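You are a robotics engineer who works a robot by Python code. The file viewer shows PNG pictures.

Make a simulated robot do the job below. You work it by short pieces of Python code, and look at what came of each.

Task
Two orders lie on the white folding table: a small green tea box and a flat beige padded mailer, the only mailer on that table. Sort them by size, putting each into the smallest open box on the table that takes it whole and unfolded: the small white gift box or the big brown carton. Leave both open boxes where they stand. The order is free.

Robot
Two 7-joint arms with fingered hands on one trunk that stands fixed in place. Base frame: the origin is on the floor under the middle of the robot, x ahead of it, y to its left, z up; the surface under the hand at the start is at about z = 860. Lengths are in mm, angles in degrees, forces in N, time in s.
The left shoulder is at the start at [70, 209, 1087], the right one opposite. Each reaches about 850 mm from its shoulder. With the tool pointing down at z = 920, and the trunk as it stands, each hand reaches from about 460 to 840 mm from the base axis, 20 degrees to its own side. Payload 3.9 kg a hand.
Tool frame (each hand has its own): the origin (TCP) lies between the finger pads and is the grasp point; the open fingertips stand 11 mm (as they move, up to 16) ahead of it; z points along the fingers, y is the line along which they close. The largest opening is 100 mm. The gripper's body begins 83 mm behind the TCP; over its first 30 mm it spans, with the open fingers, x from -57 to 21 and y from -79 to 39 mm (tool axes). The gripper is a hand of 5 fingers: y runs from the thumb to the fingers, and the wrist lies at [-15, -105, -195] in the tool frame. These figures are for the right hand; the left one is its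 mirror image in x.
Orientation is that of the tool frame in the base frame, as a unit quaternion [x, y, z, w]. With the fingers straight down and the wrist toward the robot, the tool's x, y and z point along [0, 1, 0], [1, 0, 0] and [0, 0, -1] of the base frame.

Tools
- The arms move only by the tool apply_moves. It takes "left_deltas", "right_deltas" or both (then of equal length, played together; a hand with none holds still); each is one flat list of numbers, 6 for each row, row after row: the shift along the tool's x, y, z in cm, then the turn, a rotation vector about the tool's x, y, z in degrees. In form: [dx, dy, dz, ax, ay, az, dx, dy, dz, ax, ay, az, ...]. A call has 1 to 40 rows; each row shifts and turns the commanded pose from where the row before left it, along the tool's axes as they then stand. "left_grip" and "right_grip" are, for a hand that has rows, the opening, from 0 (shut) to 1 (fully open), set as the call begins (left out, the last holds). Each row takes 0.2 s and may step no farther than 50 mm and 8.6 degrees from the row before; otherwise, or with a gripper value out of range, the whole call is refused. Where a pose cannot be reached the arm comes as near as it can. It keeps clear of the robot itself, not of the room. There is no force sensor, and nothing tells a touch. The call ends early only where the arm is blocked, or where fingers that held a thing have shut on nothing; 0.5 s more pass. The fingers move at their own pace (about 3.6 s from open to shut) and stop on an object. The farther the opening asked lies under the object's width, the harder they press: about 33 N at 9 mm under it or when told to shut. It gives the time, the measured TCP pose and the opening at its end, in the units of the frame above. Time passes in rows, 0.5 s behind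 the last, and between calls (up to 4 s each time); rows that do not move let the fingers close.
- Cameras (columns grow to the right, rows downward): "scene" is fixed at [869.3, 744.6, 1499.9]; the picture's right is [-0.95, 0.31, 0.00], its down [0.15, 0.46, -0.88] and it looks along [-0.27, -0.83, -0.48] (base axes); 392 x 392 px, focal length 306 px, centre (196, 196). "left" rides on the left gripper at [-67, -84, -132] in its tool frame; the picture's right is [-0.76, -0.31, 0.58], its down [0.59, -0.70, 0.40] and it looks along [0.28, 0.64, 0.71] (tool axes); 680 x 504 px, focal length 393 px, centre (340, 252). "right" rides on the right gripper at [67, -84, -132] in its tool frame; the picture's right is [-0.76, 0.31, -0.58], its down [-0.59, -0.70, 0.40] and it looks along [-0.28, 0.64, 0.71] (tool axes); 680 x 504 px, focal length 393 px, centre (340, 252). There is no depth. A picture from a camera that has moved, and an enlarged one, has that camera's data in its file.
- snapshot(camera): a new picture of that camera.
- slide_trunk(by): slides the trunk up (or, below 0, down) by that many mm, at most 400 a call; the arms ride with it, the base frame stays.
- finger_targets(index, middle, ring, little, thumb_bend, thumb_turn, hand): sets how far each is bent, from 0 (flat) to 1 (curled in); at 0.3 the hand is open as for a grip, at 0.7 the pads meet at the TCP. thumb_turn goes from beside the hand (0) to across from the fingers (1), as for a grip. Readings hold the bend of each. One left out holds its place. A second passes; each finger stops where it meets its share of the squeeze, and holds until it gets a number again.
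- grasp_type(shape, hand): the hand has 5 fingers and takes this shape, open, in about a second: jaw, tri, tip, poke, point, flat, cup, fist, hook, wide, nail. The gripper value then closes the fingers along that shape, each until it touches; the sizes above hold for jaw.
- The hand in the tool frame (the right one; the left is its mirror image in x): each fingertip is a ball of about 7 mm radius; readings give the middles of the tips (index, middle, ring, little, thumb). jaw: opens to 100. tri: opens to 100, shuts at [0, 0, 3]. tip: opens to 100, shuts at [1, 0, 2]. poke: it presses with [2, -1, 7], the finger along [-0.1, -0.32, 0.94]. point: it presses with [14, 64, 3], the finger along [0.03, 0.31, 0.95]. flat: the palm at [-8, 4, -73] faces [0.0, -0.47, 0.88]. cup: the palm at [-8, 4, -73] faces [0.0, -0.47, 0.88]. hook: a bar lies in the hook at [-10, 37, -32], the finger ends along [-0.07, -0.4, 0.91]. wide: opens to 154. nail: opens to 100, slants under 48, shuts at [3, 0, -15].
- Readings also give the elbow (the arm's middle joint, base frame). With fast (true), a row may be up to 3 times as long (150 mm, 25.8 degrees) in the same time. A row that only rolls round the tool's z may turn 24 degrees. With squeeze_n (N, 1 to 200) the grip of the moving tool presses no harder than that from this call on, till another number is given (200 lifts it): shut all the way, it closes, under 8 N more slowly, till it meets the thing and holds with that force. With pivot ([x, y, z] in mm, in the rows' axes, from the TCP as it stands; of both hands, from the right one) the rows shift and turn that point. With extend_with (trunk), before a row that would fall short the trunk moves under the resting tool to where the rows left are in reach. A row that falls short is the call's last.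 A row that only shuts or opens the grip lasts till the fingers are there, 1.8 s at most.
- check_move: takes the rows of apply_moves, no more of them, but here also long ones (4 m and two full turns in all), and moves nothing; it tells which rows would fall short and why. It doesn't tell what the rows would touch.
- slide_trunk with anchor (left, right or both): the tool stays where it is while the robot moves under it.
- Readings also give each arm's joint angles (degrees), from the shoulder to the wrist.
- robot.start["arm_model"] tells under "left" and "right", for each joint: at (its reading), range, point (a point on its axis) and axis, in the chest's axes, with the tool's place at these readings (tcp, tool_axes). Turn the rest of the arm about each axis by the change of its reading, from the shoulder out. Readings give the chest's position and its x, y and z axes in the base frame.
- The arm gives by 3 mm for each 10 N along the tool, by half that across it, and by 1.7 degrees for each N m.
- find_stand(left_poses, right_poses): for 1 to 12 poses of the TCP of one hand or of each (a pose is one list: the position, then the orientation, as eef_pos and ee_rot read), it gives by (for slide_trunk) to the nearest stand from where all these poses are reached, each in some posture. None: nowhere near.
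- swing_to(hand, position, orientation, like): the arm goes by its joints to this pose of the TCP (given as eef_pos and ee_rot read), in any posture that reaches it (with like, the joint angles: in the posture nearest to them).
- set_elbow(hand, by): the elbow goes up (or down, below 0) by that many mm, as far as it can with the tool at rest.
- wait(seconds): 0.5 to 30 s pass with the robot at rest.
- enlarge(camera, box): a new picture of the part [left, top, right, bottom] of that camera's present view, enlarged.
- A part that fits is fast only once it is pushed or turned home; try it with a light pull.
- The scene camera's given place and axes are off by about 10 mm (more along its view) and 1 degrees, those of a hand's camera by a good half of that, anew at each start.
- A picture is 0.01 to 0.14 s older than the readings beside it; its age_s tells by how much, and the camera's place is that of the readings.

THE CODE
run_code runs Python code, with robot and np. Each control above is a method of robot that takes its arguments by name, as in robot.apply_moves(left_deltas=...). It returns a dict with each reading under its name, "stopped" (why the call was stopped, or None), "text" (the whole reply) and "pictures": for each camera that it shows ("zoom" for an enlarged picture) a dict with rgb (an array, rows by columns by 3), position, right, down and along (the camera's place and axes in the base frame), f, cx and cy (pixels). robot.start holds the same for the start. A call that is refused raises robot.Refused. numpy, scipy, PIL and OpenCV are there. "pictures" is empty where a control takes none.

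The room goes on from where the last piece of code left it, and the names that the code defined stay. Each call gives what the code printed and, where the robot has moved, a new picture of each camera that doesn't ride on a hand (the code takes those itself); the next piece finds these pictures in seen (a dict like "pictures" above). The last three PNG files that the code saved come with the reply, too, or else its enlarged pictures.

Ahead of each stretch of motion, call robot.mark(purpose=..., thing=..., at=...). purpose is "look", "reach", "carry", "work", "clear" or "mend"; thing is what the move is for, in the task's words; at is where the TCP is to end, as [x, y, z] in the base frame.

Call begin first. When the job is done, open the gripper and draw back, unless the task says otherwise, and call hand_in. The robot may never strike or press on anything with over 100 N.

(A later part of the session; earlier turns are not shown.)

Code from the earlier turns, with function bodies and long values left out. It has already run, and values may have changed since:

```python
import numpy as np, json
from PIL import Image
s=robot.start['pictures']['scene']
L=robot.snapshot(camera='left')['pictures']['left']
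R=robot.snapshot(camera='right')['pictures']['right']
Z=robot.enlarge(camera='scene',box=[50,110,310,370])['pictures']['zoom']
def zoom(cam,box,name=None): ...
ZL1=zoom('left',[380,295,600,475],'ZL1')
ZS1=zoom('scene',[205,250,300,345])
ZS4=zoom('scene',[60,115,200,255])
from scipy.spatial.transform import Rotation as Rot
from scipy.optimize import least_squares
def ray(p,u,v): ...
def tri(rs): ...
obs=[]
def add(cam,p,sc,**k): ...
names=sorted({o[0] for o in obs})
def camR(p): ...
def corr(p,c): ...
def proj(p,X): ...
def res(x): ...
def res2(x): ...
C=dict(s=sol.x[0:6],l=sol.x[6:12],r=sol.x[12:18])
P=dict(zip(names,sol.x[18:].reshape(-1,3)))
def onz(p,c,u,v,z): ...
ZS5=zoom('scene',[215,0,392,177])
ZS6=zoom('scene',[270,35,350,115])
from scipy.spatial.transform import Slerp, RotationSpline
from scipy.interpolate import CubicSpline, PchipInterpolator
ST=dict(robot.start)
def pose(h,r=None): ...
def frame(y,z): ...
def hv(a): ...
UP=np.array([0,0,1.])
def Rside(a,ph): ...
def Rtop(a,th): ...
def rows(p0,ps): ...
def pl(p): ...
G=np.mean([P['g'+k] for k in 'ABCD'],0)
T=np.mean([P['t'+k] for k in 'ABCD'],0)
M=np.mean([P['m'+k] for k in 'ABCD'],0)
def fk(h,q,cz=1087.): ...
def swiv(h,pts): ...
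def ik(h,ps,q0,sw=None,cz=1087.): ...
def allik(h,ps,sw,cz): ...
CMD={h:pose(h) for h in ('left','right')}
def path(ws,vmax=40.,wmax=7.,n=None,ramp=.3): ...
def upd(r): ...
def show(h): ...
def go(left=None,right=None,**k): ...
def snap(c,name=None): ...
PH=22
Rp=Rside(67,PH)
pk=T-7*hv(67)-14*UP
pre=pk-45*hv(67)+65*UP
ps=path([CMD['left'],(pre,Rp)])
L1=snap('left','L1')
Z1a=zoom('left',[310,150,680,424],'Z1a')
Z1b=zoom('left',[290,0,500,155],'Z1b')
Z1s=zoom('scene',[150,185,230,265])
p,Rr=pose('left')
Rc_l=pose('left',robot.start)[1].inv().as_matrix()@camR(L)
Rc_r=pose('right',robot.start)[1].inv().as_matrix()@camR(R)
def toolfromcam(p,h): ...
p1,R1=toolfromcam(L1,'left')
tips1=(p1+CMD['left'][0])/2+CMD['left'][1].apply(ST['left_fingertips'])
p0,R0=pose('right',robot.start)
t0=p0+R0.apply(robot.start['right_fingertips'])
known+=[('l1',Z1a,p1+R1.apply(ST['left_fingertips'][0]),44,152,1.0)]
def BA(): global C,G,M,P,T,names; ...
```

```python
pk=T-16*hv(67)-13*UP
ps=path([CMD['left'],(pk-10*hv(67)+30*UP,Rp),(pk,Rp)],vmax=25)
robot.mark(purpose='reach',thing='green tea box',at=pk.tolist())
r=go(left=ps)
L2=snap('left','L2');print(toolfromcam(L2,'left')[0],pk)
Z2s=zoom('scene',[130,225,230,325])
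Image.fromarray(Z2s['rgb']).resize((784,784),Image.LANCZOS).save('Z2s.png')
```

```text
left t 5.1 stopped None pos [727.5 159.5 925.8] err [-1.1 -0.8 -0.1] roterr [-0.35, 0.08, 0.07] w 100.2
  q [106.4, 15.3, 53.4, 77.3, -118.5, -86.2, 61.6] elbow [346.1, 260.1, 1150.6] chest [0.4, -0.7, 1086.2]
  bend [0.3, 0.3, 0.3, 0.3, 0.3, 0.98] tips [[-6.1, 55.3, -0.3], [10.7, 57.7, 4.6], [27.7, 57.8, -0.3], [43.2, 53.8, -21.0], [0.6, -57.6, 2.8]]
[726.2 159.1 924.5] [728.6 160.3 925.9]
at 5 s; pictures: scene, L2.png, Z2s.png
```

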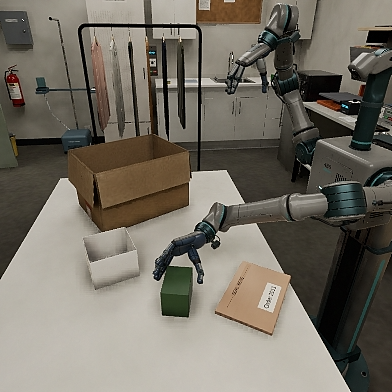

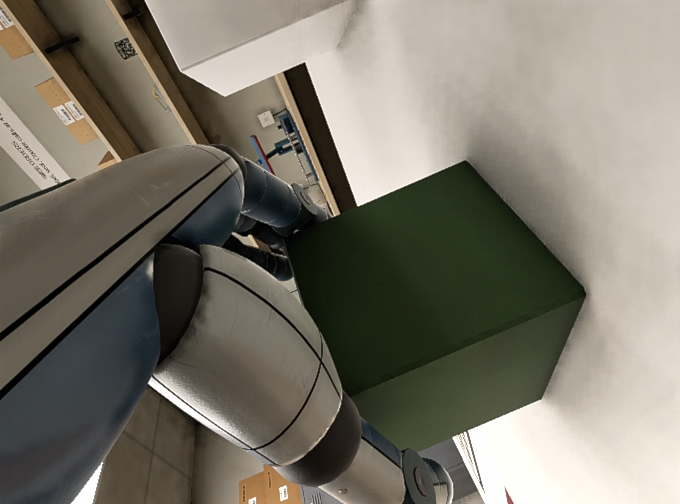

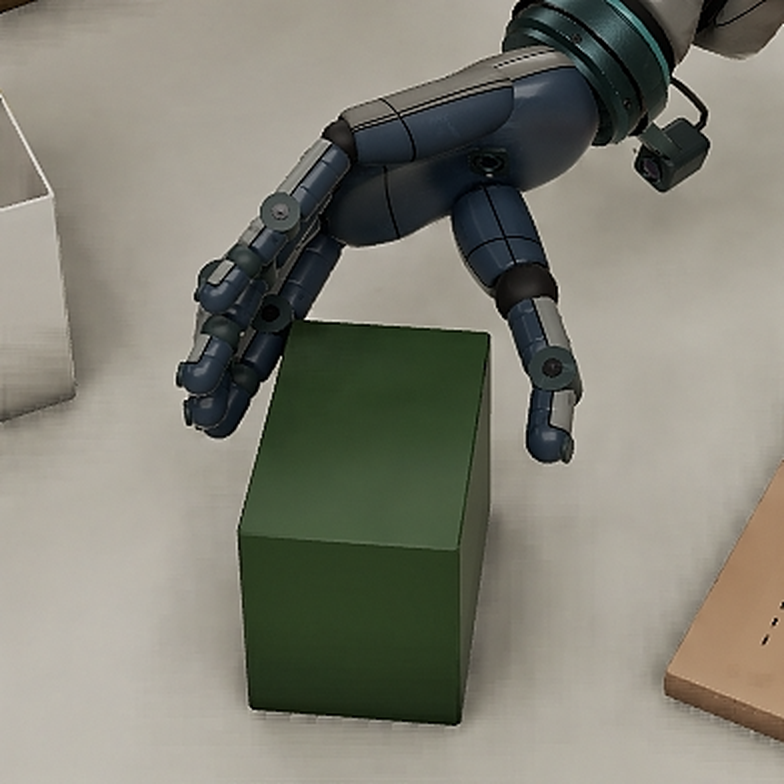

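```python
add('l2',L2,1,tAb=(466,160),tBb=(587,294),tCb=(541,399),tA=(285,238),gC=(181,71),gD=(224,97),gDb=(338,48))
p2,R2=pose('left');t2=p2+Rp.apply(ST['left_fingertips'])
known+=[('s',Z2s,t2[i],u/2,v/2,1.5) for i,(u,v) in ((4,(548,442)),(3,(219,290)),(2,(202,371)),(0,(219,417)))]
BA()
print('TCP rel T: along',(p2-T)@hv(67),'across',(p2-T)@hv(-23),'z',(p2-T)[2])
```

```text
46.16505471494069 {'s': array([ -6.9,   1.2, -10.3,   0.4,   0.3,  -0.3]), 'l': array([-7. ,  1.5,  7.4,  0.5, -0.9,  0.2]), 'r': array([ 3.5,  0.9,  7.3, -0.2,  0.1, -0.2])} {'l': array([-0.2, -0.2, -0.2,  0.1, -0.1,  0. ]), 'l1': array([ 0.1,  0.3, -0.1,  0. , -0.1,  0.1]), 'l2': array([-0.2,  0. ,  0.4, -0. ,  0.1, -0.1]), 'r': array([ 0.1,  0. ,  0.1, -0. ,  0. , -0. ]), 's': array([-0.1,  0. , -0. ,  0. ,  0. , -0. ])}
[890.5 -11.3 955.4] [734.8 174.9 938.8] [524.5 218.8 871.1] [721.8 233.6 858.9] [474.6 198.4 872.5] [394.7 193.6 871.9]
TCP rel T: along -16.97346927628981 across -0.6924834809373809 z -12.976234964828564
at 5 s; pictures: none, as the robot has not moved
```

```python
r=go(left=[CMD['left']]*2,left_grip=0.56,squeeze_n=18)
L3=snap('left','L3')
Z3s=zoom('scene',[130,225,230,325])
Image.fromarray(Z3s['rgb']).resize((784,784),Image.LANCZOS).save('Z3s.png')
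Rg=Rside(8.2,PH)
pc=G-23*hv(8.2)+3*hv(98.2)+2*UP
for dz in (0,80): print(np.linalg.norm(pc+dz*UP+Rg.apply([15,-105,-195])-[70,208.7,1087]))
print(robot.check_move(left_deltas=rows(CMD['left'],[(pk+115*UP,Rp),(pc+80*UP,Rg),(pc,Rg)]))['text'])
```

```text
left t 6.6 stopped None pos [727.5 159.5 926.2] err [-1.1 -0.8  0.3] roterr [-0.47, 0.08, -0.03] w 60.8
  q [106.5, 15.3, 53.4, 77.4, -118.5, -86.2, 61.6] elbow [346.1, 260.1, 1150.6] chest [0.4, -0.7, 1086.2]
  bend [0.46, 0.44, 0.5, 0.5, 0.45, 1.0] tips [[-7.0, 38.4, 3.9], [11.1, 39.4, 3.1], [26.6, 32.8, 0.8], [41.4, 34.1, -12.3], [0.6, -40.5, 2.5]]
626.571729890972
626.2403495424068
every row is in reach
left fingertips at the last pose, as now bent (base frame): [[872.0, -50.0, 949.0], [878.0, -51.0, 966.0], [881.0, -44.0, 982.0], [874.0, -46.0, 1001.0], [863.0, 27.0, 956.0]]
at 7 s; pictures: scene, L3.png, Z3s.png
```

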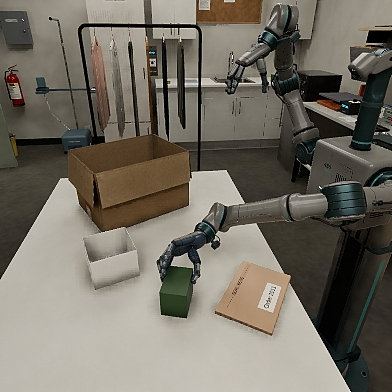

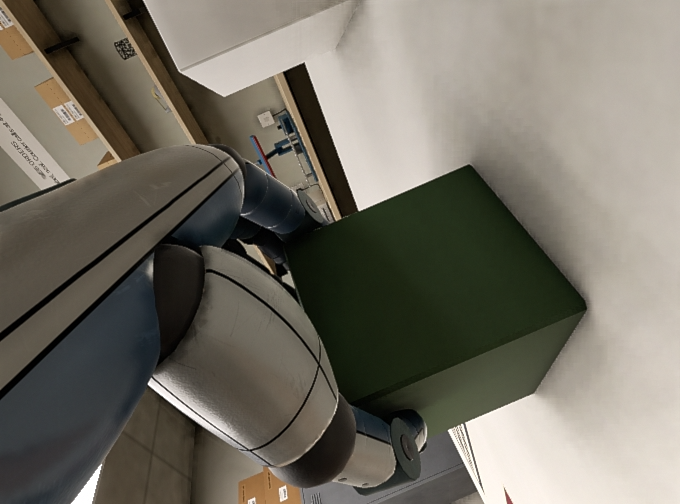

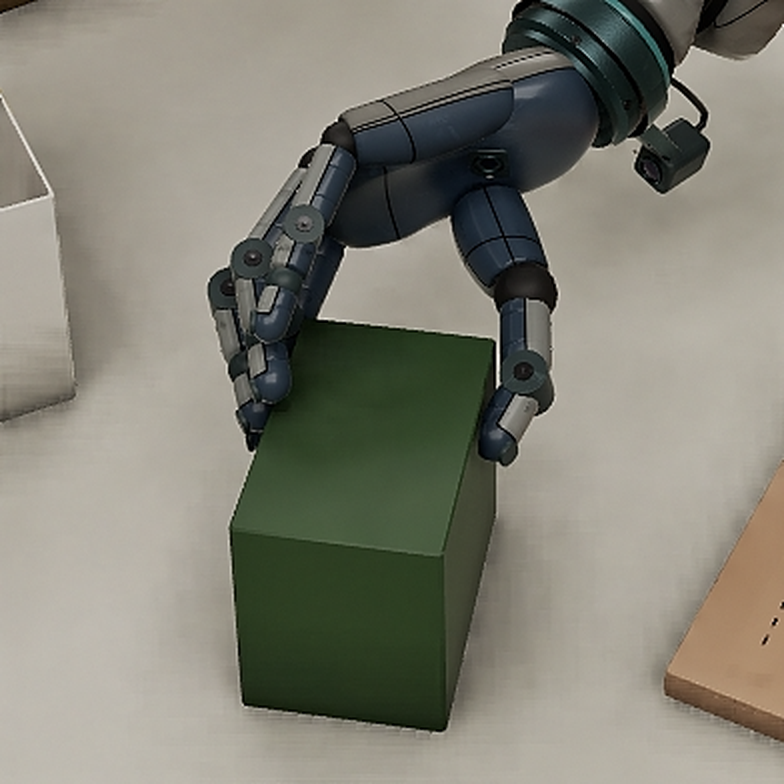

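```python
Rg=Rside(11.5,PH)
pc=G-23*hv(8.2)+2*hv(98.2)+2*UP
ab=pc+90*UP-3*hv(8.2)
ps=path([CMD['left'],(pk+70*UP,Rside(64,PH)),(np.r_[(pk*.62+ab*.38)[:2],1058],Rside(40,PH)),(ab,Rg)],vmax=32,wmax=6)
print(len(ps),robot.check_move(left_deltas=rows(CMD['left'],ps))['text'])
robot.mark(purpose='carry',thing='green tea box',at=pc.tolist())
r=go(left=ps)
L4=snap('left','L4')
Z4s=zoom('scene',[60,170,190,300])
Image.fromarray(Z4s['rgb']).resize((784,784),Image.LANCZOS).save('Z4s.png')
R4=zoom('right',[120,30,340,200],'R4')
print(toolfromcam(L4,'left')[0],ab)
```

```text
14 every row is in reach
left fingertips at the last pose, as now bent (base frame): [[871.0, -52.0, 1040.0], [877.0, -51.0, 1057.0], [880.0, -45.0, 1072.0], [873.0, -47.0, 1091.0], [858.0, 25.0, 1046.0]]
left t 9.8 stopped None pos [ 862.4  -13.5 1046.2] err [-2.1 -0.4 -1.2] roterr [-0.19, 0.03, -0.13] w 59.6
  q [97.1, 0.4, 79.7, 27.8, -69.2, -21.8, -73.8] elbow [357.4, 181.4, 1117.4] chest [-0.6, 1.4, 1087.9]
  bend [0.45, 0.44, 0.5, 0.5, 0.46, 0.99] tips [[-6.0, 38.9, 4.7], [11.0, 40.6, 5.5], [26.6, 32.8, 0.8], [41.4, 34.1, -12.3], [-0.8, -39.9, 3.6]]
[ 861.2  -12.5 1045.4] [ 864.5  -13.1 1047.4]
at 10 s; pictures: scene, L4.png, Z4s.png, R4.png
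```

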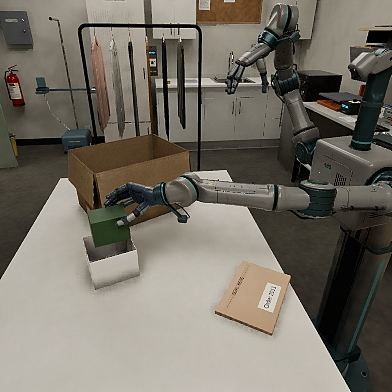

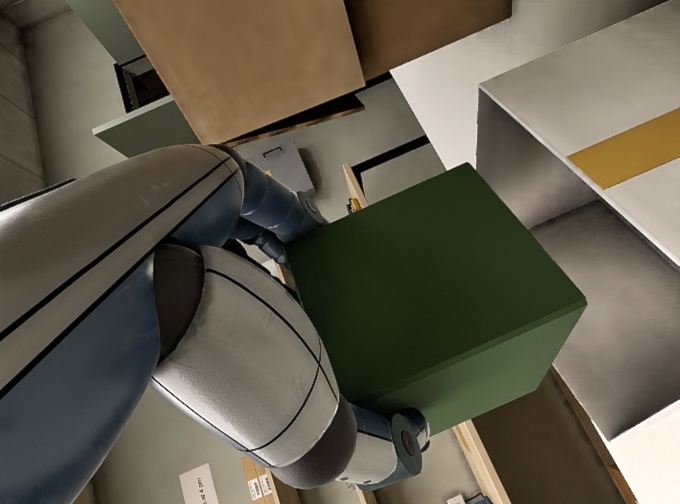

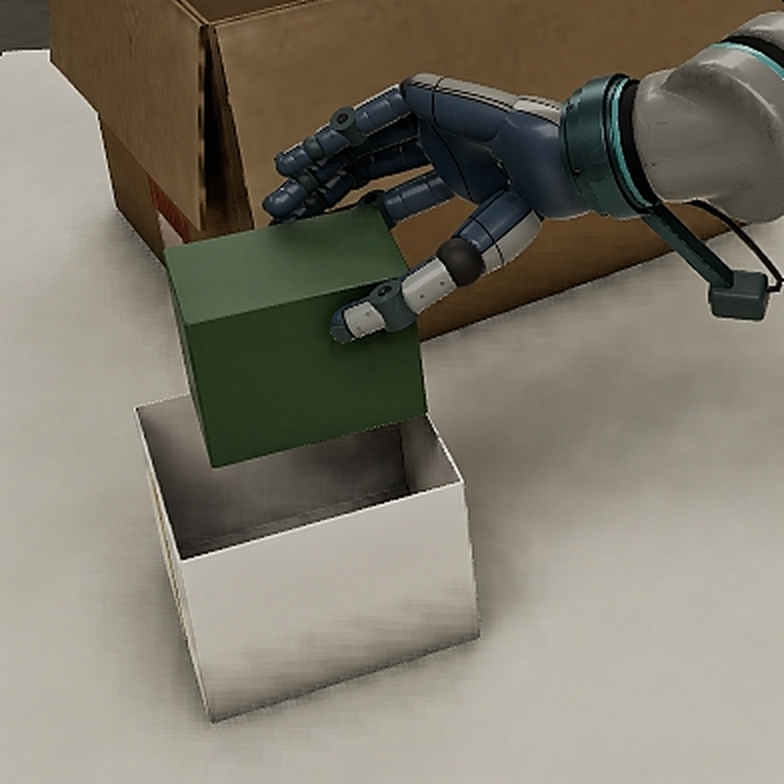

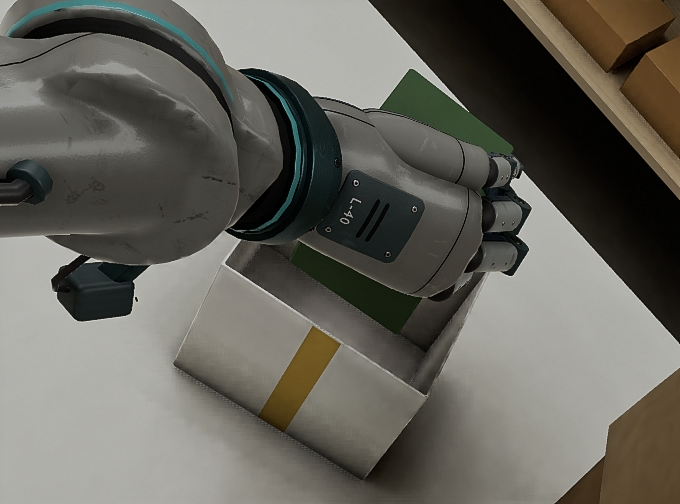

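```python
add('l4',L4,1,gB=(479,84),gD=(609,442))
BA()
def fitbox(ob,dims,x0):
    def f(x):
        Rr=Rot.from_euler('ZYX',x[3:],degrees=True);r=[]
        for p,sg,u,v in ob:
            X=x[:3]+Rr.apply(np.array(sg)*dims/2);r+=list((proj(p,X)-[u,v])/p['f']*np.linalg.norm(X-p['position']))
        return r
    so=least_squares(f,x0);return so.x,np.abs(so.fun).max()
td=np.array([np.linalg.norm(P['tB']-P['tC']),np.linalg.norm(P['tB']-P['tA']),P['tB'][2]-P['tBb'][2]]);print(td)
cs,cl,cr=corr(Z4s,C['s']),corr(L4,C['l4']),corr(R4,C['r'])
ob=[(cs,(1,-1,1),165/2,249/2),(cs,(1,1,1),93,162),(cs,(-1,-1,1),190,103),(cs,(1,1,-1),213/2,467/2),(cs,(-1,1,-1),427/2,207),
(cl,(-1,-1,-1),468,162),(cl,(-1,1,-1),589,302),(cl,(1,1,-1),535,390),(cl,(-1,-1,1),285,245),(cr,(-1,-1,-1),400,335),(cr,(1,1,1),412,67)]
x,e=fitbox(ob,td,np.r_[880,-12,1020,8,0,0]);print(x,e)
Rgb=Rot.from_euler('z',8.2,degrees=True)
Rb=Rot.from_euler('ZYX',x[3:],degrees=True)
for sg in ((-1,-1,-1),(-1,1,-1),(1,1,-1),(1,-1,-1),(-1,-1,1),(-1,1,1)): print(sg,Rgb.inv().apply(x[:3]+Rb.apply(np.array(sg)*td/2)-G))
print([Rgb.inv().apply(P['g'+k]-G) for k in 'ABCD'])
p4,R4_=pose('left');print('tcp',Rgb.inv().apply(p4-G))
for nm,a,b in (('index PIP',(313,209),(374/2,200/2)),('thumb IP',(406,443),(385/2,291/2))):
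    X=tri([ray(cl,*a),ray(cs,*b)]);print(nm,Rgb.inv().apply(X-p4),R4_.inv().apply(X-p4))
```

```text
47.18329146387274 {'s': array([ -7.6,   1.3, -10.1,   0.4,   0.4,  -0.3]), 'l': array([-6.6,  1.9,  7.5,  0.6, -1. ,  0.2]), 'r': array([ 3.2,  1.1,  7.3, -0.2,  0.1, -0.2])} {'l': array([-0.2, -0.2, -0.2,  0.1, -0.1,  0. ]), 'l1': array([-0.1,  0.1, -0.2,  0. , -0.1,  0. ]), 'l2': array([-0.4, -0.2,  0.3, -0. ,  0. , -0.1]), 'l4': array([ 0.4,  0.4,  0.2, -0. ,  0. ,  0. ]), 'r': array([ 0.1,  0. ,  0.1, -0. ,  0. , -0. ]), 's': array([-0.1,  0. , -0. ,  0. ,  0. , -0. ])}
[890.1 -11.4 955.4] [734.6 174.8 938.8] [524.4 218.9 871.2] [721.7 233.6 858.9] [474.5 198.6 872.5] [394.6 193.9 872.1]
[98.8 69.4 80.1]
[ 881.2  -10.7 1018.7    6.5   -0.2   -0.9] 1.7667362927036794
(-1, -1, -1) [-59.  -31.8  23.6]
(-1, 1, -1) [-56.9  37.5  22.6]
(1, 1, -1) [41.9 34.6 22.9]
(1, -1, -1) [ 39.8 -34.8  23.9]
(-1, -1, 1) [-59.2 -30.6 103.8]
(-1, 1, 1) [-57.1  38.8 102.7]
[array([ 64.7, -64.9,  -0.3]), array([-64.7, -64.9,  -0.1]), array([-64.7,  65. ,   0.2]), array([64.7, 64.8,  0.2])]
tcp [-27.7   1.9  90.8]
index PIP [-31.7 -47.1   1.2] [-11.9  45.3 -32.1]
thumb IP [-15.   44.2   3.5] [ -1.3 -44.9 -13. ]
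at 10 s; pictures: none, as the robot has not moved
```

```python
Rg=Rside(13,PH)
pc=ab+3.5*hv(8.2)-1*hv(98.2);pc[2]=G[2]+7
ps=path([CMD['left'],(np.r_[pc[:2],ab[2]-20],Rg),(pc,Rg)],vmax=16)
t=robot.check_move(left_deltas=rows(CMD['left'],ps))['text'];print(len(ps),t)
if t.startswith('every'):
    robot.mark(purpose='carry',thing='green tea box',at=pc.tolist())
    r=go(left=ps)
    L5=zoom('left',[200,100,540,504],'L5')
    Z5s=zoom('scene',[70,195,170,295])
    Image.fromarray(Z5s['rgb']).resize((784,784),Image.LANCZOS).save('Z5s.png')
```

```text
9 every row is in reach
left fingertips at the last pose, as now bent (base frame): [[876.0, -53.0, 956.0], [883.0, -52.0, 971.0], [885.0, -45.0, 987.0], [878.0, -47.0, 1006.0], [861.0, 25.0, 960.0]]
left t 12.1 stopped None pos [866.4 -16.6 962.3] err [-1.7 -3.  -0.1] roterr [-0.0, -0.02, -0.26] w 60.2
  q [89.3, -2.5, 76.9, 23.4, -69.8, -13.3, -78.2] elbow [356.7, 168.4, 1076.1] chest [-0.5, 1.1, 1087.9]
  bend [0.45, 0.44, 0.5, 0.5, 0.46, 1.0] tips [[-6.0, 38.9, 4.7], [11.0, 40.6, 5.5], [26.6, 32.8, 0.8], [41.4, 34.1, -12.3], [-0.7, -39.7, 4.3]]
at 12 s; pictures: scene, L5.png, Z5s.png
```

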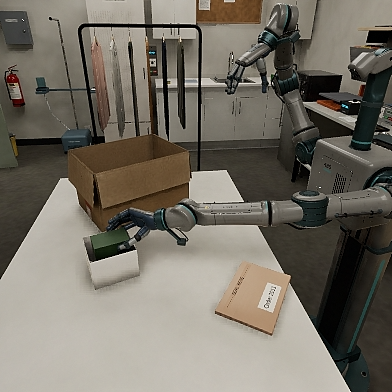

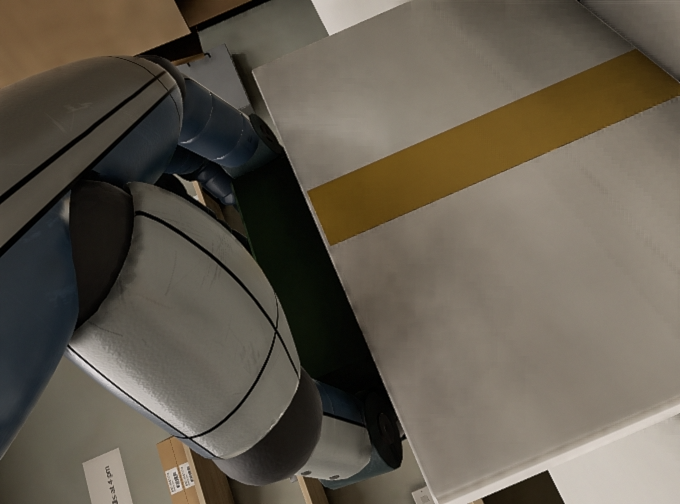

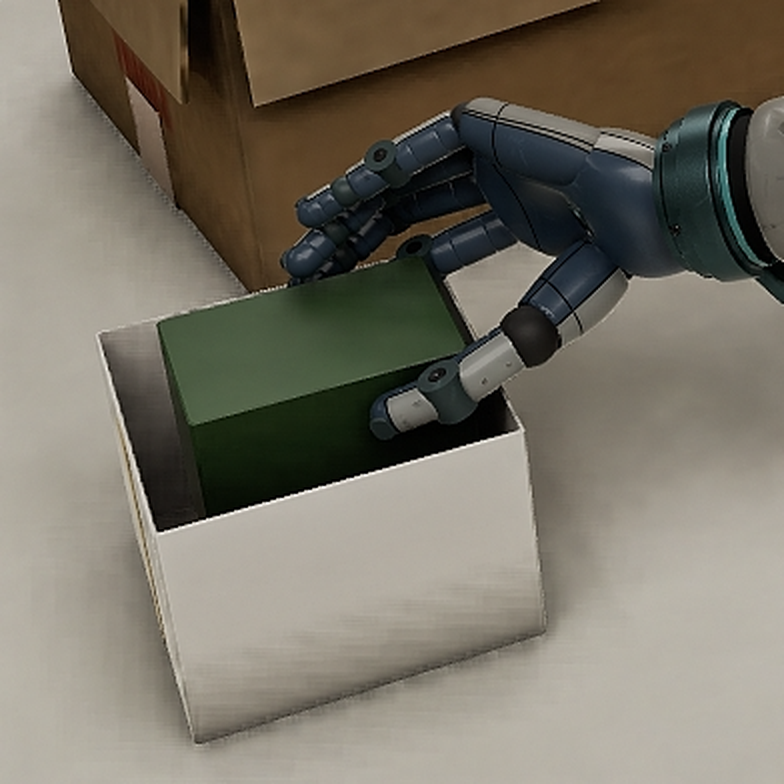

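```python
robot.mark(purpose='clear',thing='green tea box',at=pc.tolist())
r=go(left=[CMD['left']],left_grip=0.84)
Z6s=zoom('scene',[70,195,170,295])
Image.fromarray(Z6s['rgb']).resize((784,784),Image.LANCZOS).save('Z6s.png')
zt=P['tCb'][2]
E=np.array([onz(ZL1,'l',224,502,zt),onz(ZL1,'l',679,394,zt),onz(ZS1,'s',547/2,0,zt),onz(ZS1,'s',392,421/2,zt),onz(Z,'s',266,91,zt),onz(s,'s',349,391,zt),onz(R,'r',0,423,zt),onz(R,'r',104,503,zt)])
ef=np.polyfit(E[:,1],E[:,0],1);print(ef.tolist(),E[:,0]-np.polyval(ef,E[:,1]))
print([P['m'+k] for k in 'ABCD'])
cb=[onz(ZS4,'s',u/2,v/2,zt) for u,v in ((722,506),(243,668),(108,500))]
print('carton bottom',cb,onz(R,'r',271,384,zt),onz(L,'l',563,85,zt))
for z in (1090,1095,1100):
    print(z,[onz(ZS4,'s',u/2,v/2,z) for u,v in ((718,203),(193,331),(48,197),(520,104))])
```

```text
left t 13.4 stopped None pos [866.4 -16.3 962.6] err [-1.7 -2.7  0.2] roterr [-0.0, -0.02, -0.26] w 84.9
  q [89.3, -2.5, 76.9, 23.4, -69.8, -13.3, -78.1] elbow [356.7, 168.4, 1076.1] chest [-0.6, 1.2, 1087.9]
  bend [0.36, 0.36, 0.37, 0.37, 0.35, 0.98] tips [[-5.8, 49.4, 1.4], [11.0, 49.5, 3.9], [26.8, 48.8, 1.0], [43.0, 48.4, -17.9], [0.1, -50.7, 3.6]]
[0.18873214740211522, 366.6132748929544] [ 1.2 -1.1 -0.2 -0.9  1.9  1.7 -1.5 -1.2]
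[array([499.1,  88.7, 871. ]), array([394.6, 193.9, 872.1]), array([548.8, 348.3, 871.1]), array([655.1, 244.8, 870.7])]
carton bottom [array([ 552.2, -312.1,  858.9]), array([ 906.4, -207.2,  858.9]), array([ 989.1, -460.3,  858.9])] [ 553.2 -311.3  858.9] [ 904.4 -196.4  858.9]
1090 [array([ 547.2, -335. , 1090. ]), array([ 903.5, -218.9, 1090. ]), array([ 990.9, -484.8, 1090. ]), array([ 632.9, -606.3, 1090. ])]
1095 [array([ 551.3, -321.9, 1095. ]), array([ 903.2, -207.2, 1095. ]), array([ 989.6, -469.9, 1095. ]), array([ 635.9, -589.9, 1095. ])]
1100 [array([ 555.3, -308.7, 1100. ]), array([ 902.9, -195.5, 1100. ]), array([ 988.3, -454.9, 1100. ]), array([ 638.9, -573.5, 1100. ])]
at 13 s; pictures: scene, Z6s.png
```

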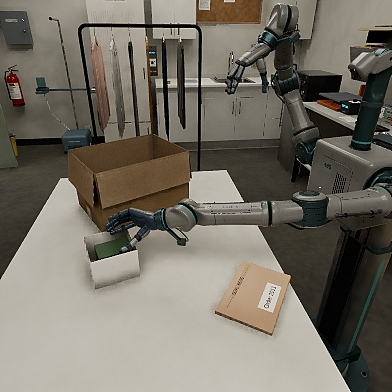

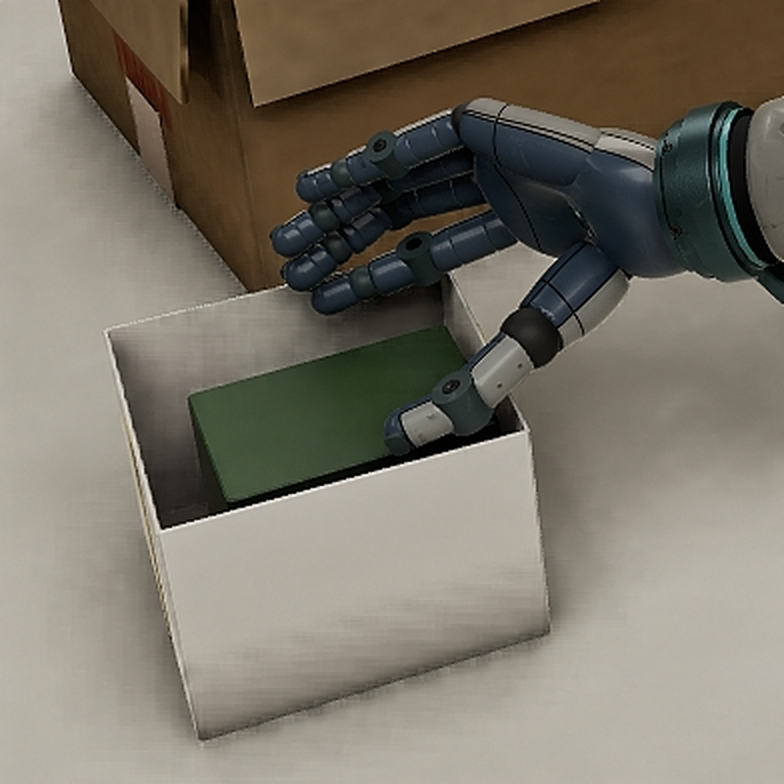

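```python
nT=hv(-10.7)
def inside(X): X=np.array(X);return (X[...,0]-np.polyval(ef,X[...,1]))*nT[0]
CZ=1187.
thumb=np.array(ST['right_fingertips'][4])
Rd=Rtop(20,64)
cpt=P['mB']+50*hv(45)+54*hv(-45);cpt[2]=872.5
print('contact',cpt,inside(cpt),'com',inside(M),'B',inside(P['mB']))
pd_=cpt+7*UP-Rd.apply(thumb)
tp=pd_+Rd.apply(ST['right_fingertips']);print(tp,inside(tp))
pre=(pd_+28*UP-4*nT,Rd)
q0=np.array(ST['right_joint angles'])
for sw in (60,80,100):
    for o in allik('right',pre,sw,CZ):
        print(sw,o[0].round(0),o[1].round(0),o[2].round(0))
        tr=np.array([fk('right',q0+(o[0]-q0)*u,CZ)[0] for u in np.linspace(0,1,9)])
        d=(tr[-1]-tr[0]);d/=np.linalg.norm(d);print('   dev',np.linalg.norm(np.cross(tr-tr[0],d),axis=1).max().round(0),tr[[2,4,6,7]].round(0).tolist())
for sw in (60,80,100):
    for o in allik('right',(np.array([380,200,866.]),Rtop(28,12)),sw,CZ): print('pinch',sw,o[0].round(0),o[1].round(0),o[2].round(0))
# left park
for a,ph,pp in ((-15,30,[450,450,1060]),(-25,30,[430,440,1060]),(-30,25,[430,440,1050])):
    Rk=Rside(a,ph);cam=dict(L);cam['position']=pp+Rk.apply([-67,-84,-132]);cam['right'],cam['down'],cam['along']=(Rk.as_matrix()@Rc_l).T
    print(a,ph,cam['position'],pp+Rk.apply([15,-105,-195]),proj(cam,np.array([cpt,[380,200,866],[760,-385,1097],G])))
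```

```text
contact [468.1 191.  872.5] 64.33498129451152 com 114.42037054582768 B -8.450018136858747
[[373.8 150.4 832.5]
 [368.4 166.5 828.3]
 [359.7 182.  832.1]
 [350.3 194.  852.7]
 [468.1 191.  879.5]] [-20.9 -29.1 -40.5 -52.   64.3]
60 [102. -14.  64.  74.  96.  86.  32.] [ 340. -114. 1231.] [ 418.  191. 1106.]
   dev 355.0 [[410.0, 123.0, 1419.0], [542.0, 242.0, 1416.0], [648.0, 237.0, 1155.0], [572.0, 208.0, 987.0]]
60 [102. -14.  64.  74. -34. -86. -98.] [ 340. -114. 1231.] [ 418.  191. 1106.]
   dev 118.0 [[480.0, -91.0, 1325.0], [523.0, -25.0, 1186.0], [512.0, 65.0, 1029.0], [475.0, 118.0, 952.0]]
80 [ 90. -10.  77.  74.  73.  99.  31.] [ 349. -132. 1179.] [ 418.  191. 1106.]
   dev 357.0 [[423.0, 125.0, 1420.0], [558.0, 236.0, 1417.0], [661.0, 226.0, 1153.0], [579.0, 202.0, 984.0]]
80 [ 90. -10.  77.  74. -46. -99. -88.] [ 349. -132. 1179.] [ 418.  191. 1106.]
   dev 128.0 [[486.0, -100.0, 1322.0], [532.0, -37.0, 1179.0], [517.0, 57.0, 1021.0], [477.0, 114.0, 947.0]]
100 [ 77.  -8.  90.  74.  49. 114.  25.] [ 344. -139. 1123.] [ 418.  191. 1106.]
   dev 361.0 [[435.0, 132.0, 1420.0], [571.0, 235.0, 1419.0], [672.0, 215.0, 1152.0], [585.0, 194.0, 981.0]]
100 [  77.   -8.   90.   74.  -56. -114.  -80.] [ 344. -139. 1123.] [ 418.  191. 1106.]
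   dev 134.0 [[491.0, -105.0, 1317.0], [537.0, -42.0, 1171.0], [518.0, 55.0, 1013.0], [477.0, 113.0, 941.0]]
pinch 60 [100. -16.  56. 108.  20.  76.  99.] [ 339. -105. 1220.] [ 224.  134. 1009.]
pinch 60 [ 100.  -16.   56.  108. -117.  -76.  -39.] [ 339. -105. 1220.] [ 224.  134. 1009.]
pinch 80 [ 85.  -7.  63. 108.   8.  87.  82.] [ 350. -146. 1151.] [ 224.  134. 1009.]
pinch 80 [  85.   -7.   63.  108. -121.  -87.  -47.] [ 350. -146. 1151.] [ 224.  134. 1009.]
pinch 100 [ 69.  -1.  72. 108.  -6.  97.  64.] [ 336. -178. 1077.] [ 224.  134. 1009.]
pinch 100 [  69.   -1.   72.  108. -128.  -97.  -57.] [ 336. -178. 1077.] [ 224.  134. 1009.]
-15 30 [ 329.   569.4 1068. ] [ 321.3  593.2 1170.5] [[445.4 115.1]
 [452.6  17.6]
 [263.2 200.3]
 [369.2 309.1]]
-25 30 [ 331.5  578.6 1068. ] [ 328.1  603.4 1170.5] [[457.  176.6]
 [457.3  90.3]
 [284.7 264.5]
 [392.3 373.1]]
-30 25 [ 343.9  586.7 1045.1] [ 334.9  616.1 1146. ] [[465.5 184. ]
 [456.   98.1]
 [312.1 286.4]
 [424.8 391.7]]
at 13 s; pictures: none, as the robot has not moved
```

```python
K0=np.array([553.5,-312.,0]);ku=hv(18);kv=hv(-72)
for yaw in (15,22,30):
    for th in (35,48):
        pp=K0+175*ku+95*kv;pp[2]=863+178*np.sin(np.radians(th))+6
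        for sw in (20,50,80):
            q,e,pts=ik('right',(pp,Rtop(yaw,th)),np.array([100,35,50,50,-40,-75,-150.]),sw,CZ)
            print(yaw,th,sw,round(e,1),round(swiv('right',pts)),q.round(0),pts[5].round(0),pp.round(0))
```

```text
15 35 20 4.8 54 [ 106.   34.   47.   48.  -35.  -68. -172.] [ 648. -354. 1169.] [ 749. -348.  971.]
15 35 50 1.5 60 [ 103.   36.   54.   47.  -39.  -71. -172.] [ 649. -358. 1169.] [ 749. -348.  971.]
15 35 80 0.0 80 [  93.   39.   78.   46.  -56.  -79. -167.] [ 649. -360. 1169.] [ 749. -348.  971.]
15 48 20 9.8 38 [  99.   16.   36.   13.   -7.  -98. -172.] [ 683. -340. 1215.] [ 749. -348. 1001.]
15 48 50 8.2 53 [  97.   18.   52.   13.  -22.  -99. -172.] [ 683. -344. 1215.] [ 749. -348. 1001.]
15 48 80 8.0 80 [  92.   18.   95.   11.  -61. -104. -170.] [ 682. -345. 1214.] [ 749. -348. 1001.]
22 35 20 10.5 74 [  97.   39.   70.   48.  -52.  -76. -172.] [ 646. -359. 1170.] [ 749. -348.  971.]
22 35 50 7.2 81 [  93.   40.   80.   47.  -56.  -80. -172.] [ 647. -363. 1170.] [ 749. -348.  971.]
22 35 80 3.6 92 [  87.   39.   93.   45.  -63.  -85. -172.] [ 649. -368. 1169.] [ 749. -348.  971.]
22 48 20 15.0 64 [  99.   24.   61.   25.  -34.  -97. -172.] [ 678. -341. 1215.] [ 749. -348. 1001.]
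22 48 50 12.8 74 [  96.   25.   72.   23.  -43.  -99. -172.] [ 679. -345. 1215.] [ 749. -348. 1001.]
22 48 80 11.0 89 [  93.   24.   89.   21.  -55. -103. -172.] [ 680. -347. 1214.] [ 749. -348. 1001.]
30 35 20 21.6 94 [  86.   42.   95.   50.  -66.  -86. -172.] [ 642. -360. 1171.] [ 749. -348.  971.]
30 35 50 19.4 102 [  81.   41.  106.   49.  -71.  -90. -172.] [ 643. -363. 1171.] [ 749. -348.  971.]
30 35 80 17.4 111 [  76.   39.  117.   48.  -77.  -95. -172.] [ 644. -366. 1171.] [ 749. -348.  971.]
30 48 20 22.9 85 [  95.   30.   84.   33.  -54. -101. -172.] [ 672. -342. 1215.] [ 749. -348. 1001.]
30 48 50 20.9 94 [  92.   30.   94.   32.  -61. -104. -172.] [ 672. -344. 1215.] [ 749. -348. 1001.]
30 48 80 19.1 105 [  88.   29.  106.   30.  -70. -108. -172.] [ 673. -347. 1215.] [ 749. -348. 1001.]
at 13 s; pictures: none, as the robot has not moved
```

```python
park=(np.array([460,415,1075.]),Rside(-22,30))
robot.mark(purpose='clear',thing='green tea box',at=(pc+100*UP).tolist())
r=upd(robot.slide_trunk(by=100))
for h in CMD: CMD[h]=(CMD[h][0]+100*UP,CMD[h][1]);show(h)
q0=np.array(ST['right_joint angles']);q1=ik('right',pre,np.array([102,-14,64,74,-34,-86,-98.]),70,CZ)[0]
ws=[CMD['right']]+[fk('right',q0+(q1-q0)*u,CZ)[:2] for u in (.2,.4,.6,.8)]+[pre]
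ws[4]=(ws[4][0]+[-35,20,15],ws[4][1]);ws[3]=(ws[3][0]+[-35,15,10],ws[3][1]);ws[2]=(ws[2][0]+[-25,5,5],ws[2][1]);ws[1]=(ws[1][0]+[-12,0,0],ws[1][1])
psr=path(ws,vmax=40,wmax=8)
psl=path([CMD['left'],park],vmax=42);psl+=[psl[-1]]*(len(psr)-len(psl))
print(len(psr),robot.check_move(left_deltas=rows(CMD['left'],psl),right_deltas=rows(CMD['right'],psr))['text'])
for p_,R_ in psr[-8:]:
    tp=p_+R_.apply(ST['right_fingertips']);print(p_,tp[:,2],inside(tp))
```

```text
left t 15.2 stopped None pos [ 865.2  -15.4 1062. ] err [-2.9 -1.8 -0.4] roterr [-0.0, -0.02, -0.26] w 85.0
  q [89.1, -2.3, 77.7, 23.7, -71.8, -13.4, -76.9] elbow [356.4, 168.4, 1177.5] chest [0.7, 0.2, 1187.0]
  bend [0.36, 0.36, 0.37, 0.37, 0.36, 0.98] tips [[-5.8, 49.4, 1.4], [11.0, 49.5, 3.9], [26.8, 48.8, 1.0], [43.0, 48.4, -17.9], [0.1, -50.7, 3.6]]
right t 15.2 stopped None pos [ 408.  -146.2 1439.4] err [ 0.5 -1.2 -0.4] roterr [0.0, 0.0, 0.0] w 99.9
  q [169.6, 37.2, 65.9, 83.6, -16.6, -120.6, 82.6] elbow [124.9, -360.3, 1427.5] chest [0.7, 0.2, 1187.0]
  bend [0.3, 0.3, 0.3, 0.3, 0.3, 0.98] tips [[5.8, 55.4, -0.1], [-11.2, 56.8, 3.9], [-28.7, 57.7, -0.8], [-43.2, 53.0, -21.4], [-0.1, -57.4, 2.6]]
30 every row is in reach
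left fingertips at the last pose, as now bent (base frame): [[440.0, 370.0, 1069.0], [449.0, 365.0, 1083.0], [454.0, 364.0, 1098.0], [447.0, 368.0, 1121.0], [481.0, 461.0, 1073.0]]
right fingertips at the last pose, as now bent (base frame): [[370.0, 151.0, 861.0], [364.0, 167.0, 857.0], [357.0, 182.0, 861.0], [346.0, 194.0, 881.0], [464.0, 192.0, 908.0]]
[ 466.8  103.1 1007.1] [ 973.3  967.7  969.2  986.8 1040.7] [ 35.1  39.4  39.   32.8 125.6]
[459.3 116.9 985. ] [ 953.1  947.5  949.2  967.3 1016.5] [ 24.3  26.3  23.6  16.1 117.4]
[450.9 130.3 962.8] [932.7 927.3 929.4 947.9 992.3] [ 13.3  12.9   8.1  -0.7 107.5]
[441.5 143.2 940.5] [912.3 907.1 909.6 928.7 968. ] [  2.3  -0.4  -7.3 -17.2  95.9]
[431.3 155.7 918.2] [891.7 886.8 889.8 909.5 943.8] [ -8.7 -13.7 -22.5 -33.2  82.7]
[422.2 165.8 899.6] [874.4 869.9 873.3 893.5 923.6] [-17.7 -24.6 -34.9 -46.1  70.7]
[416.6 171.7 888.4] [864.  859.7 863.4 883.9 911.5] [-23.1 -31.  -42.1 -53.6  63. ]
[414.7 173.6 884.7] [860.5 856.3 860.1 880.7 907.5] [-24.9 -33.1 -44.5 -56.   60.3]
at 15 s; pictures: scene
```

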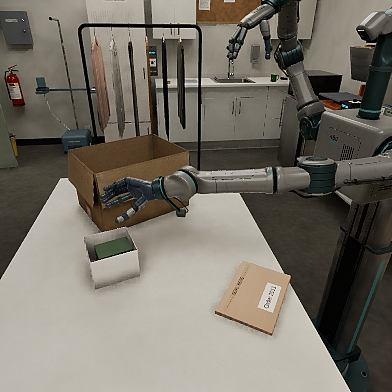

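```python
robot.mark(purpose='reach',thing='beige padded mailer',at=pd_.tolist())
r=go(left=psl,right=psr,left_grip=1.0)
L7=snap('left','L7');R7=snap('right','R7')
Z7s=zoom('scene',[200,225,320,345])
Image.fromarray(Z7s['rgb']).resize((784,784),Image.LANCZOS).save('Z7s.png')
print(toolfromcam(R7,'right')[0],CMD['right'][0],toolfromcam(L7,'left')[0],CMD['left'][0])
```

```text
left t 21.7 stopped None pos [ 458.6  414.8 1074.5] err [-1.4 -0.2 -0.5] roterr [-0.04, 0.08, -0.27] w 99.3
  q [157.1, 30.4, -45.3, 97.0, -160.9, 107.7, -63.9] elbow [180.7, 372.2, 1402.8] chest [0.3, 0.5, 1187.5]
  bend [0.3, 0.3, 0.3, 0.3, 0.31, 0.98] tips [[-5.9, 55.7, 0.9], [11.5, 55.8, 4.5], [27.9, 58.2, 0.0], [42.8, 53.7, -20.7], [0.4, -58.0, 3.0]]
right t 21.7 stopped None pos [413.6 173.6 885. ] err [-1.1 -0.   0.3] roterr [-0.21, -0.01, 0.09] w 99.9
  q [72.1, -8.6, 95.0, 73.8, -58.4, -120.6, -76.7] elbow [339.6, -138.2, 1105.7] chest [0.3, 0.5, 1187.5]
  bend [0.3, 0.3, 0.3, 0.3, 0.3, 0.98] tips [[5.8, 55.4, -0.1], [-11.2, 56.8, 3.9], [-28.7, 57.7, -0.8], [-43.2, 53.0, -21.4], [-0.1, -57.4, 2.6]]
[414.6 174.6 884.7] [414.7 173.6 884.7] [ 458.6  416.5 1074.1] [ 460.  415. 1075.]
at 22 s; pictures: scene, L7.png, R7.png, Z7s.png
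```

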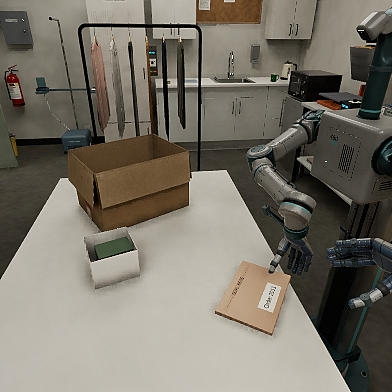

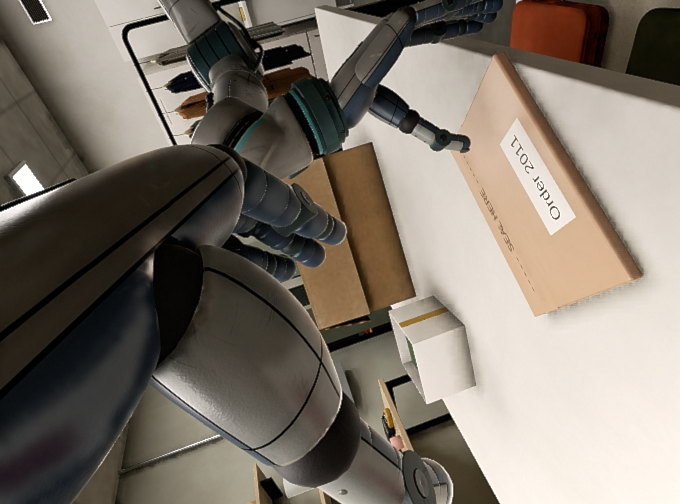

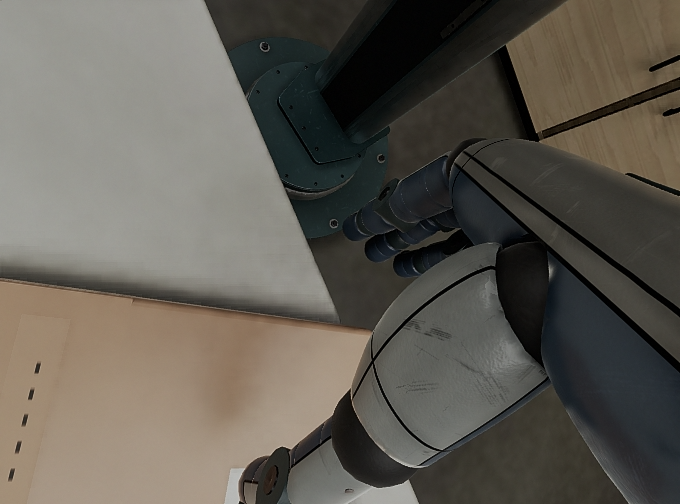

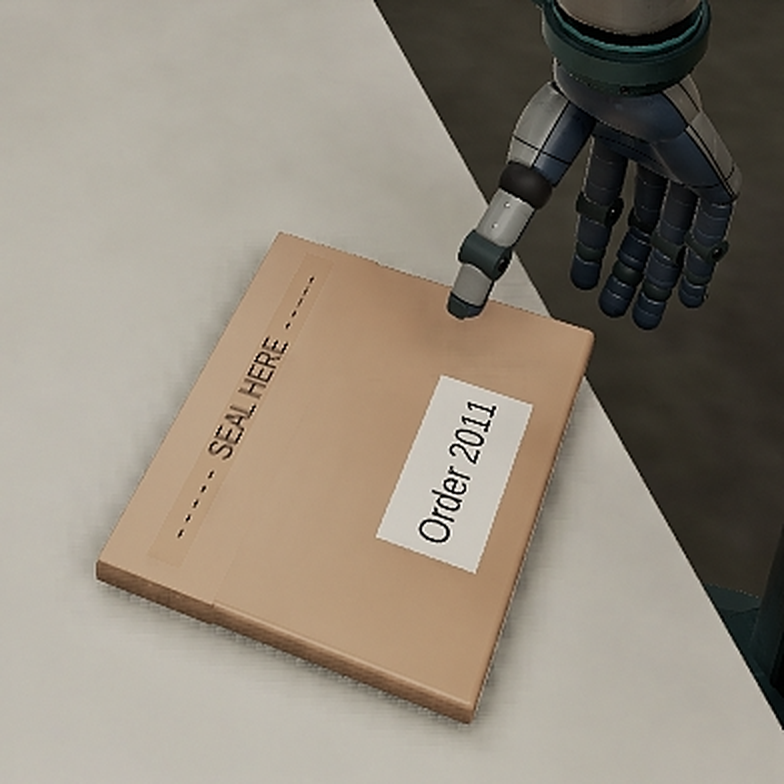

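```python
Z7l=zoom('left',[400,90,610,245],'Z7l')
p7,R7_=pose('right');t7=p7+R7_.apply(ST['right_fingertips'])
cl=corr(Z7l,C['L'])
print(proj(cl,t7[4]),[proj(cl,P[n]) for n in ('l1','l2','l3','l4')],proj(corr(Z7s,C['s']),t7)*2,proj(corr(R7,C['R']),P['l2']),proj(corr(R7,C['R']),t7))
```

```text
[198.3 171.1] [array([487.4, 473.3]), array([321.3, 178.5]), array([376.1,  91.6]), array([567.2, 412. ])] [[584.5 275. ]
 [612.6 301.8]
 [649.3 313.5]
 [690.5 292.3]
 [467.4 298.2]] [236.4 468.9] [[359.5 227.1]
 [380.  248.8]
 [410.8 263.9]
 [460.  272.4]
 [270.4 477.9]]
at 22 s; pictures: Z7l.png
```

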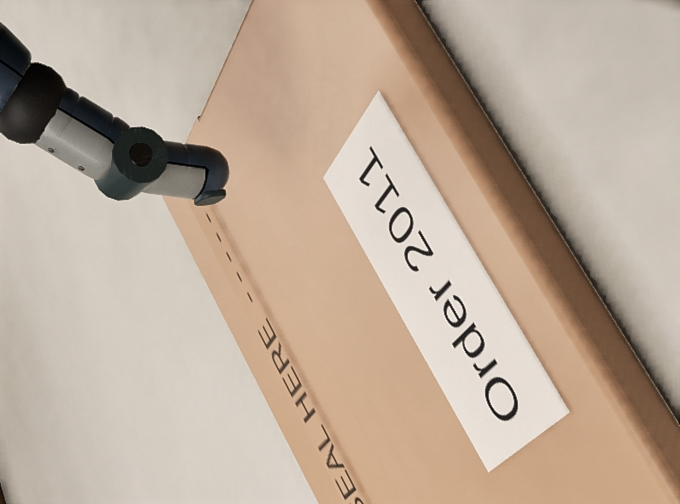

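```python
Rd=Rtop(19,59)
tc=cpt-2*nT;tc[2]=877.8
pd_=tc-Rd.apply(thumb)
tp=pd_+Rd.apply(ST['right_fingertips']);print(tp[:,2],inside(tp))
robot.mark(purpose='reach',thing='beige padded mailer',at=pd_.tolist())
r=go(right=path([CMD['right'],(pd_,Rd)],vmax=10))
p8,R8_=pose('right');print(p8+R8_.apply(ST['right_fingertips'][4]))
Z8l=zoom('left',[400,60,560,180],'Z8l');R8=snap('right','R8');print(toolfromcam(R8,'right')[0],pd_)
```

```text
[822.  817.9 821.4 841.5 877.8] [-19.9 -27.6 -39.1 -52.   62.3]
right t 23.2 stopped None pos [418.4 173.2 852.3] err [-0.  -1.7  1.8] roterr [-0.18, 0.21, -0.2] w 99.9
  q [67.8, -7.0, 93.5, 76.1, -69.5, -114.4, -78.6] elbow [331.5, -143.8, 1081.6] chest [0.2, 0.4, 1186.7]
  bend [0.3, 0.3, 0.3, 0.3, 0.3, 0.98] tips [[5.8, 55.4, -0.1], [-11.2, 56.8, 3.9], [-28.7, 57.7, -0.8], [-43.2, 53.0, -21.4], [-0.1, -57.4, 2.6]]
[466.3 189.7 879.4]
[419.7 172.8 851.5] [418.4 174.9 850.5]
at 23 s; pictures: scene, Z8l.png, R8.png
```

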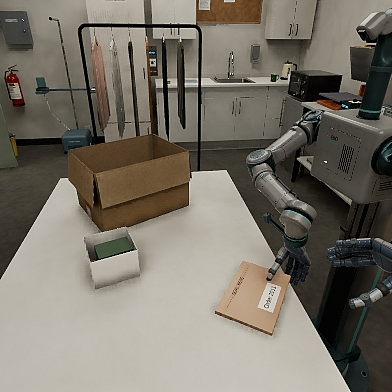

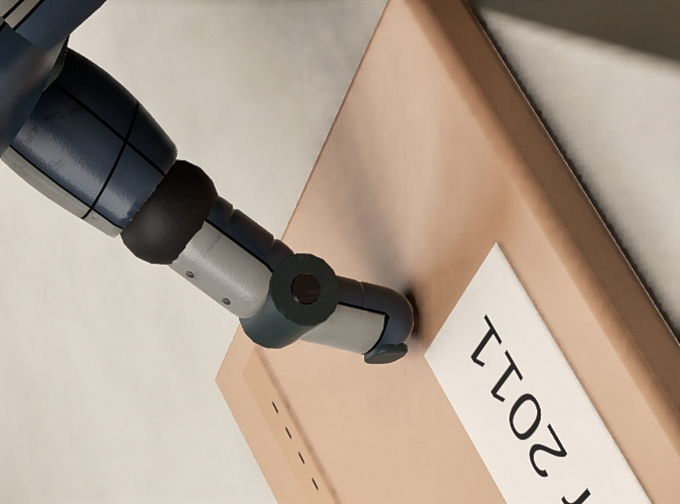

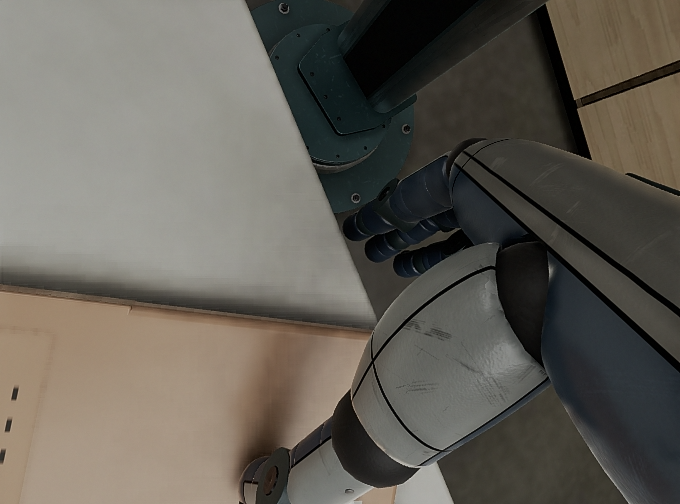

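```python
pe=pd_-70*nT-0.3*UP
ps=path([CMD['right'],(pd_-3*nT-1.0*UP,Rd),(pd_-50*nT-1.0*UP,Rd),(pe,Rd)],vmax=12)
t=robot.check_move(right_deltas=rows(CMD['right'],ps))['text'];print(t)
robot.mark(purpose='work',thing='beige padded mailer',at=pe.tolist())
r=go(right=ps)
Z9l=zoom('left',[330,0,680,300],'Z9l');R9=snap('right','R9')
Z9s=zoom('scene',[215,225,335,345])
Image.fromarray(Z9s['rgb']).resize((784,784),Image.LANCZOS).save('Z9s.png')
```

```text
every row is in reach
right fingertips at the last pose, as now bent (base frame): [[307.0, 167.0, 823.0], [301.0, 183.0, 818.0], [294.0, 198.0, 822.0], [282.0, 210.0, 842.0], [398.0, 204.0, 878.0]]
right t 25.3 stopped None pos [349.1 187.5 852.4] err [-0.5 -0.3  2.2] roterr [-0.22, 0.02, 0.04] w 99.9
  q [67.1, -8.1, 89.7, 85.8, -69.6, -113.7, -67.6] elbow [326.3, -141.3, 1077.0] chest [0.8, -0.3, 1187.3]
  bend [0.3, 0.3, 0.3, 0.3, 0.25, 0.98] tips [[5.8, 55.4, -0.1], [-11.2, 56.8, 3.9], [-28.7, 57.7, -0.8], [-43.2, 53.0, -21.4], [-0.1, -57.4, 2.6]]
at 25 s; pictures: scene, Z9l.png, R9.png, Z9s.png
```

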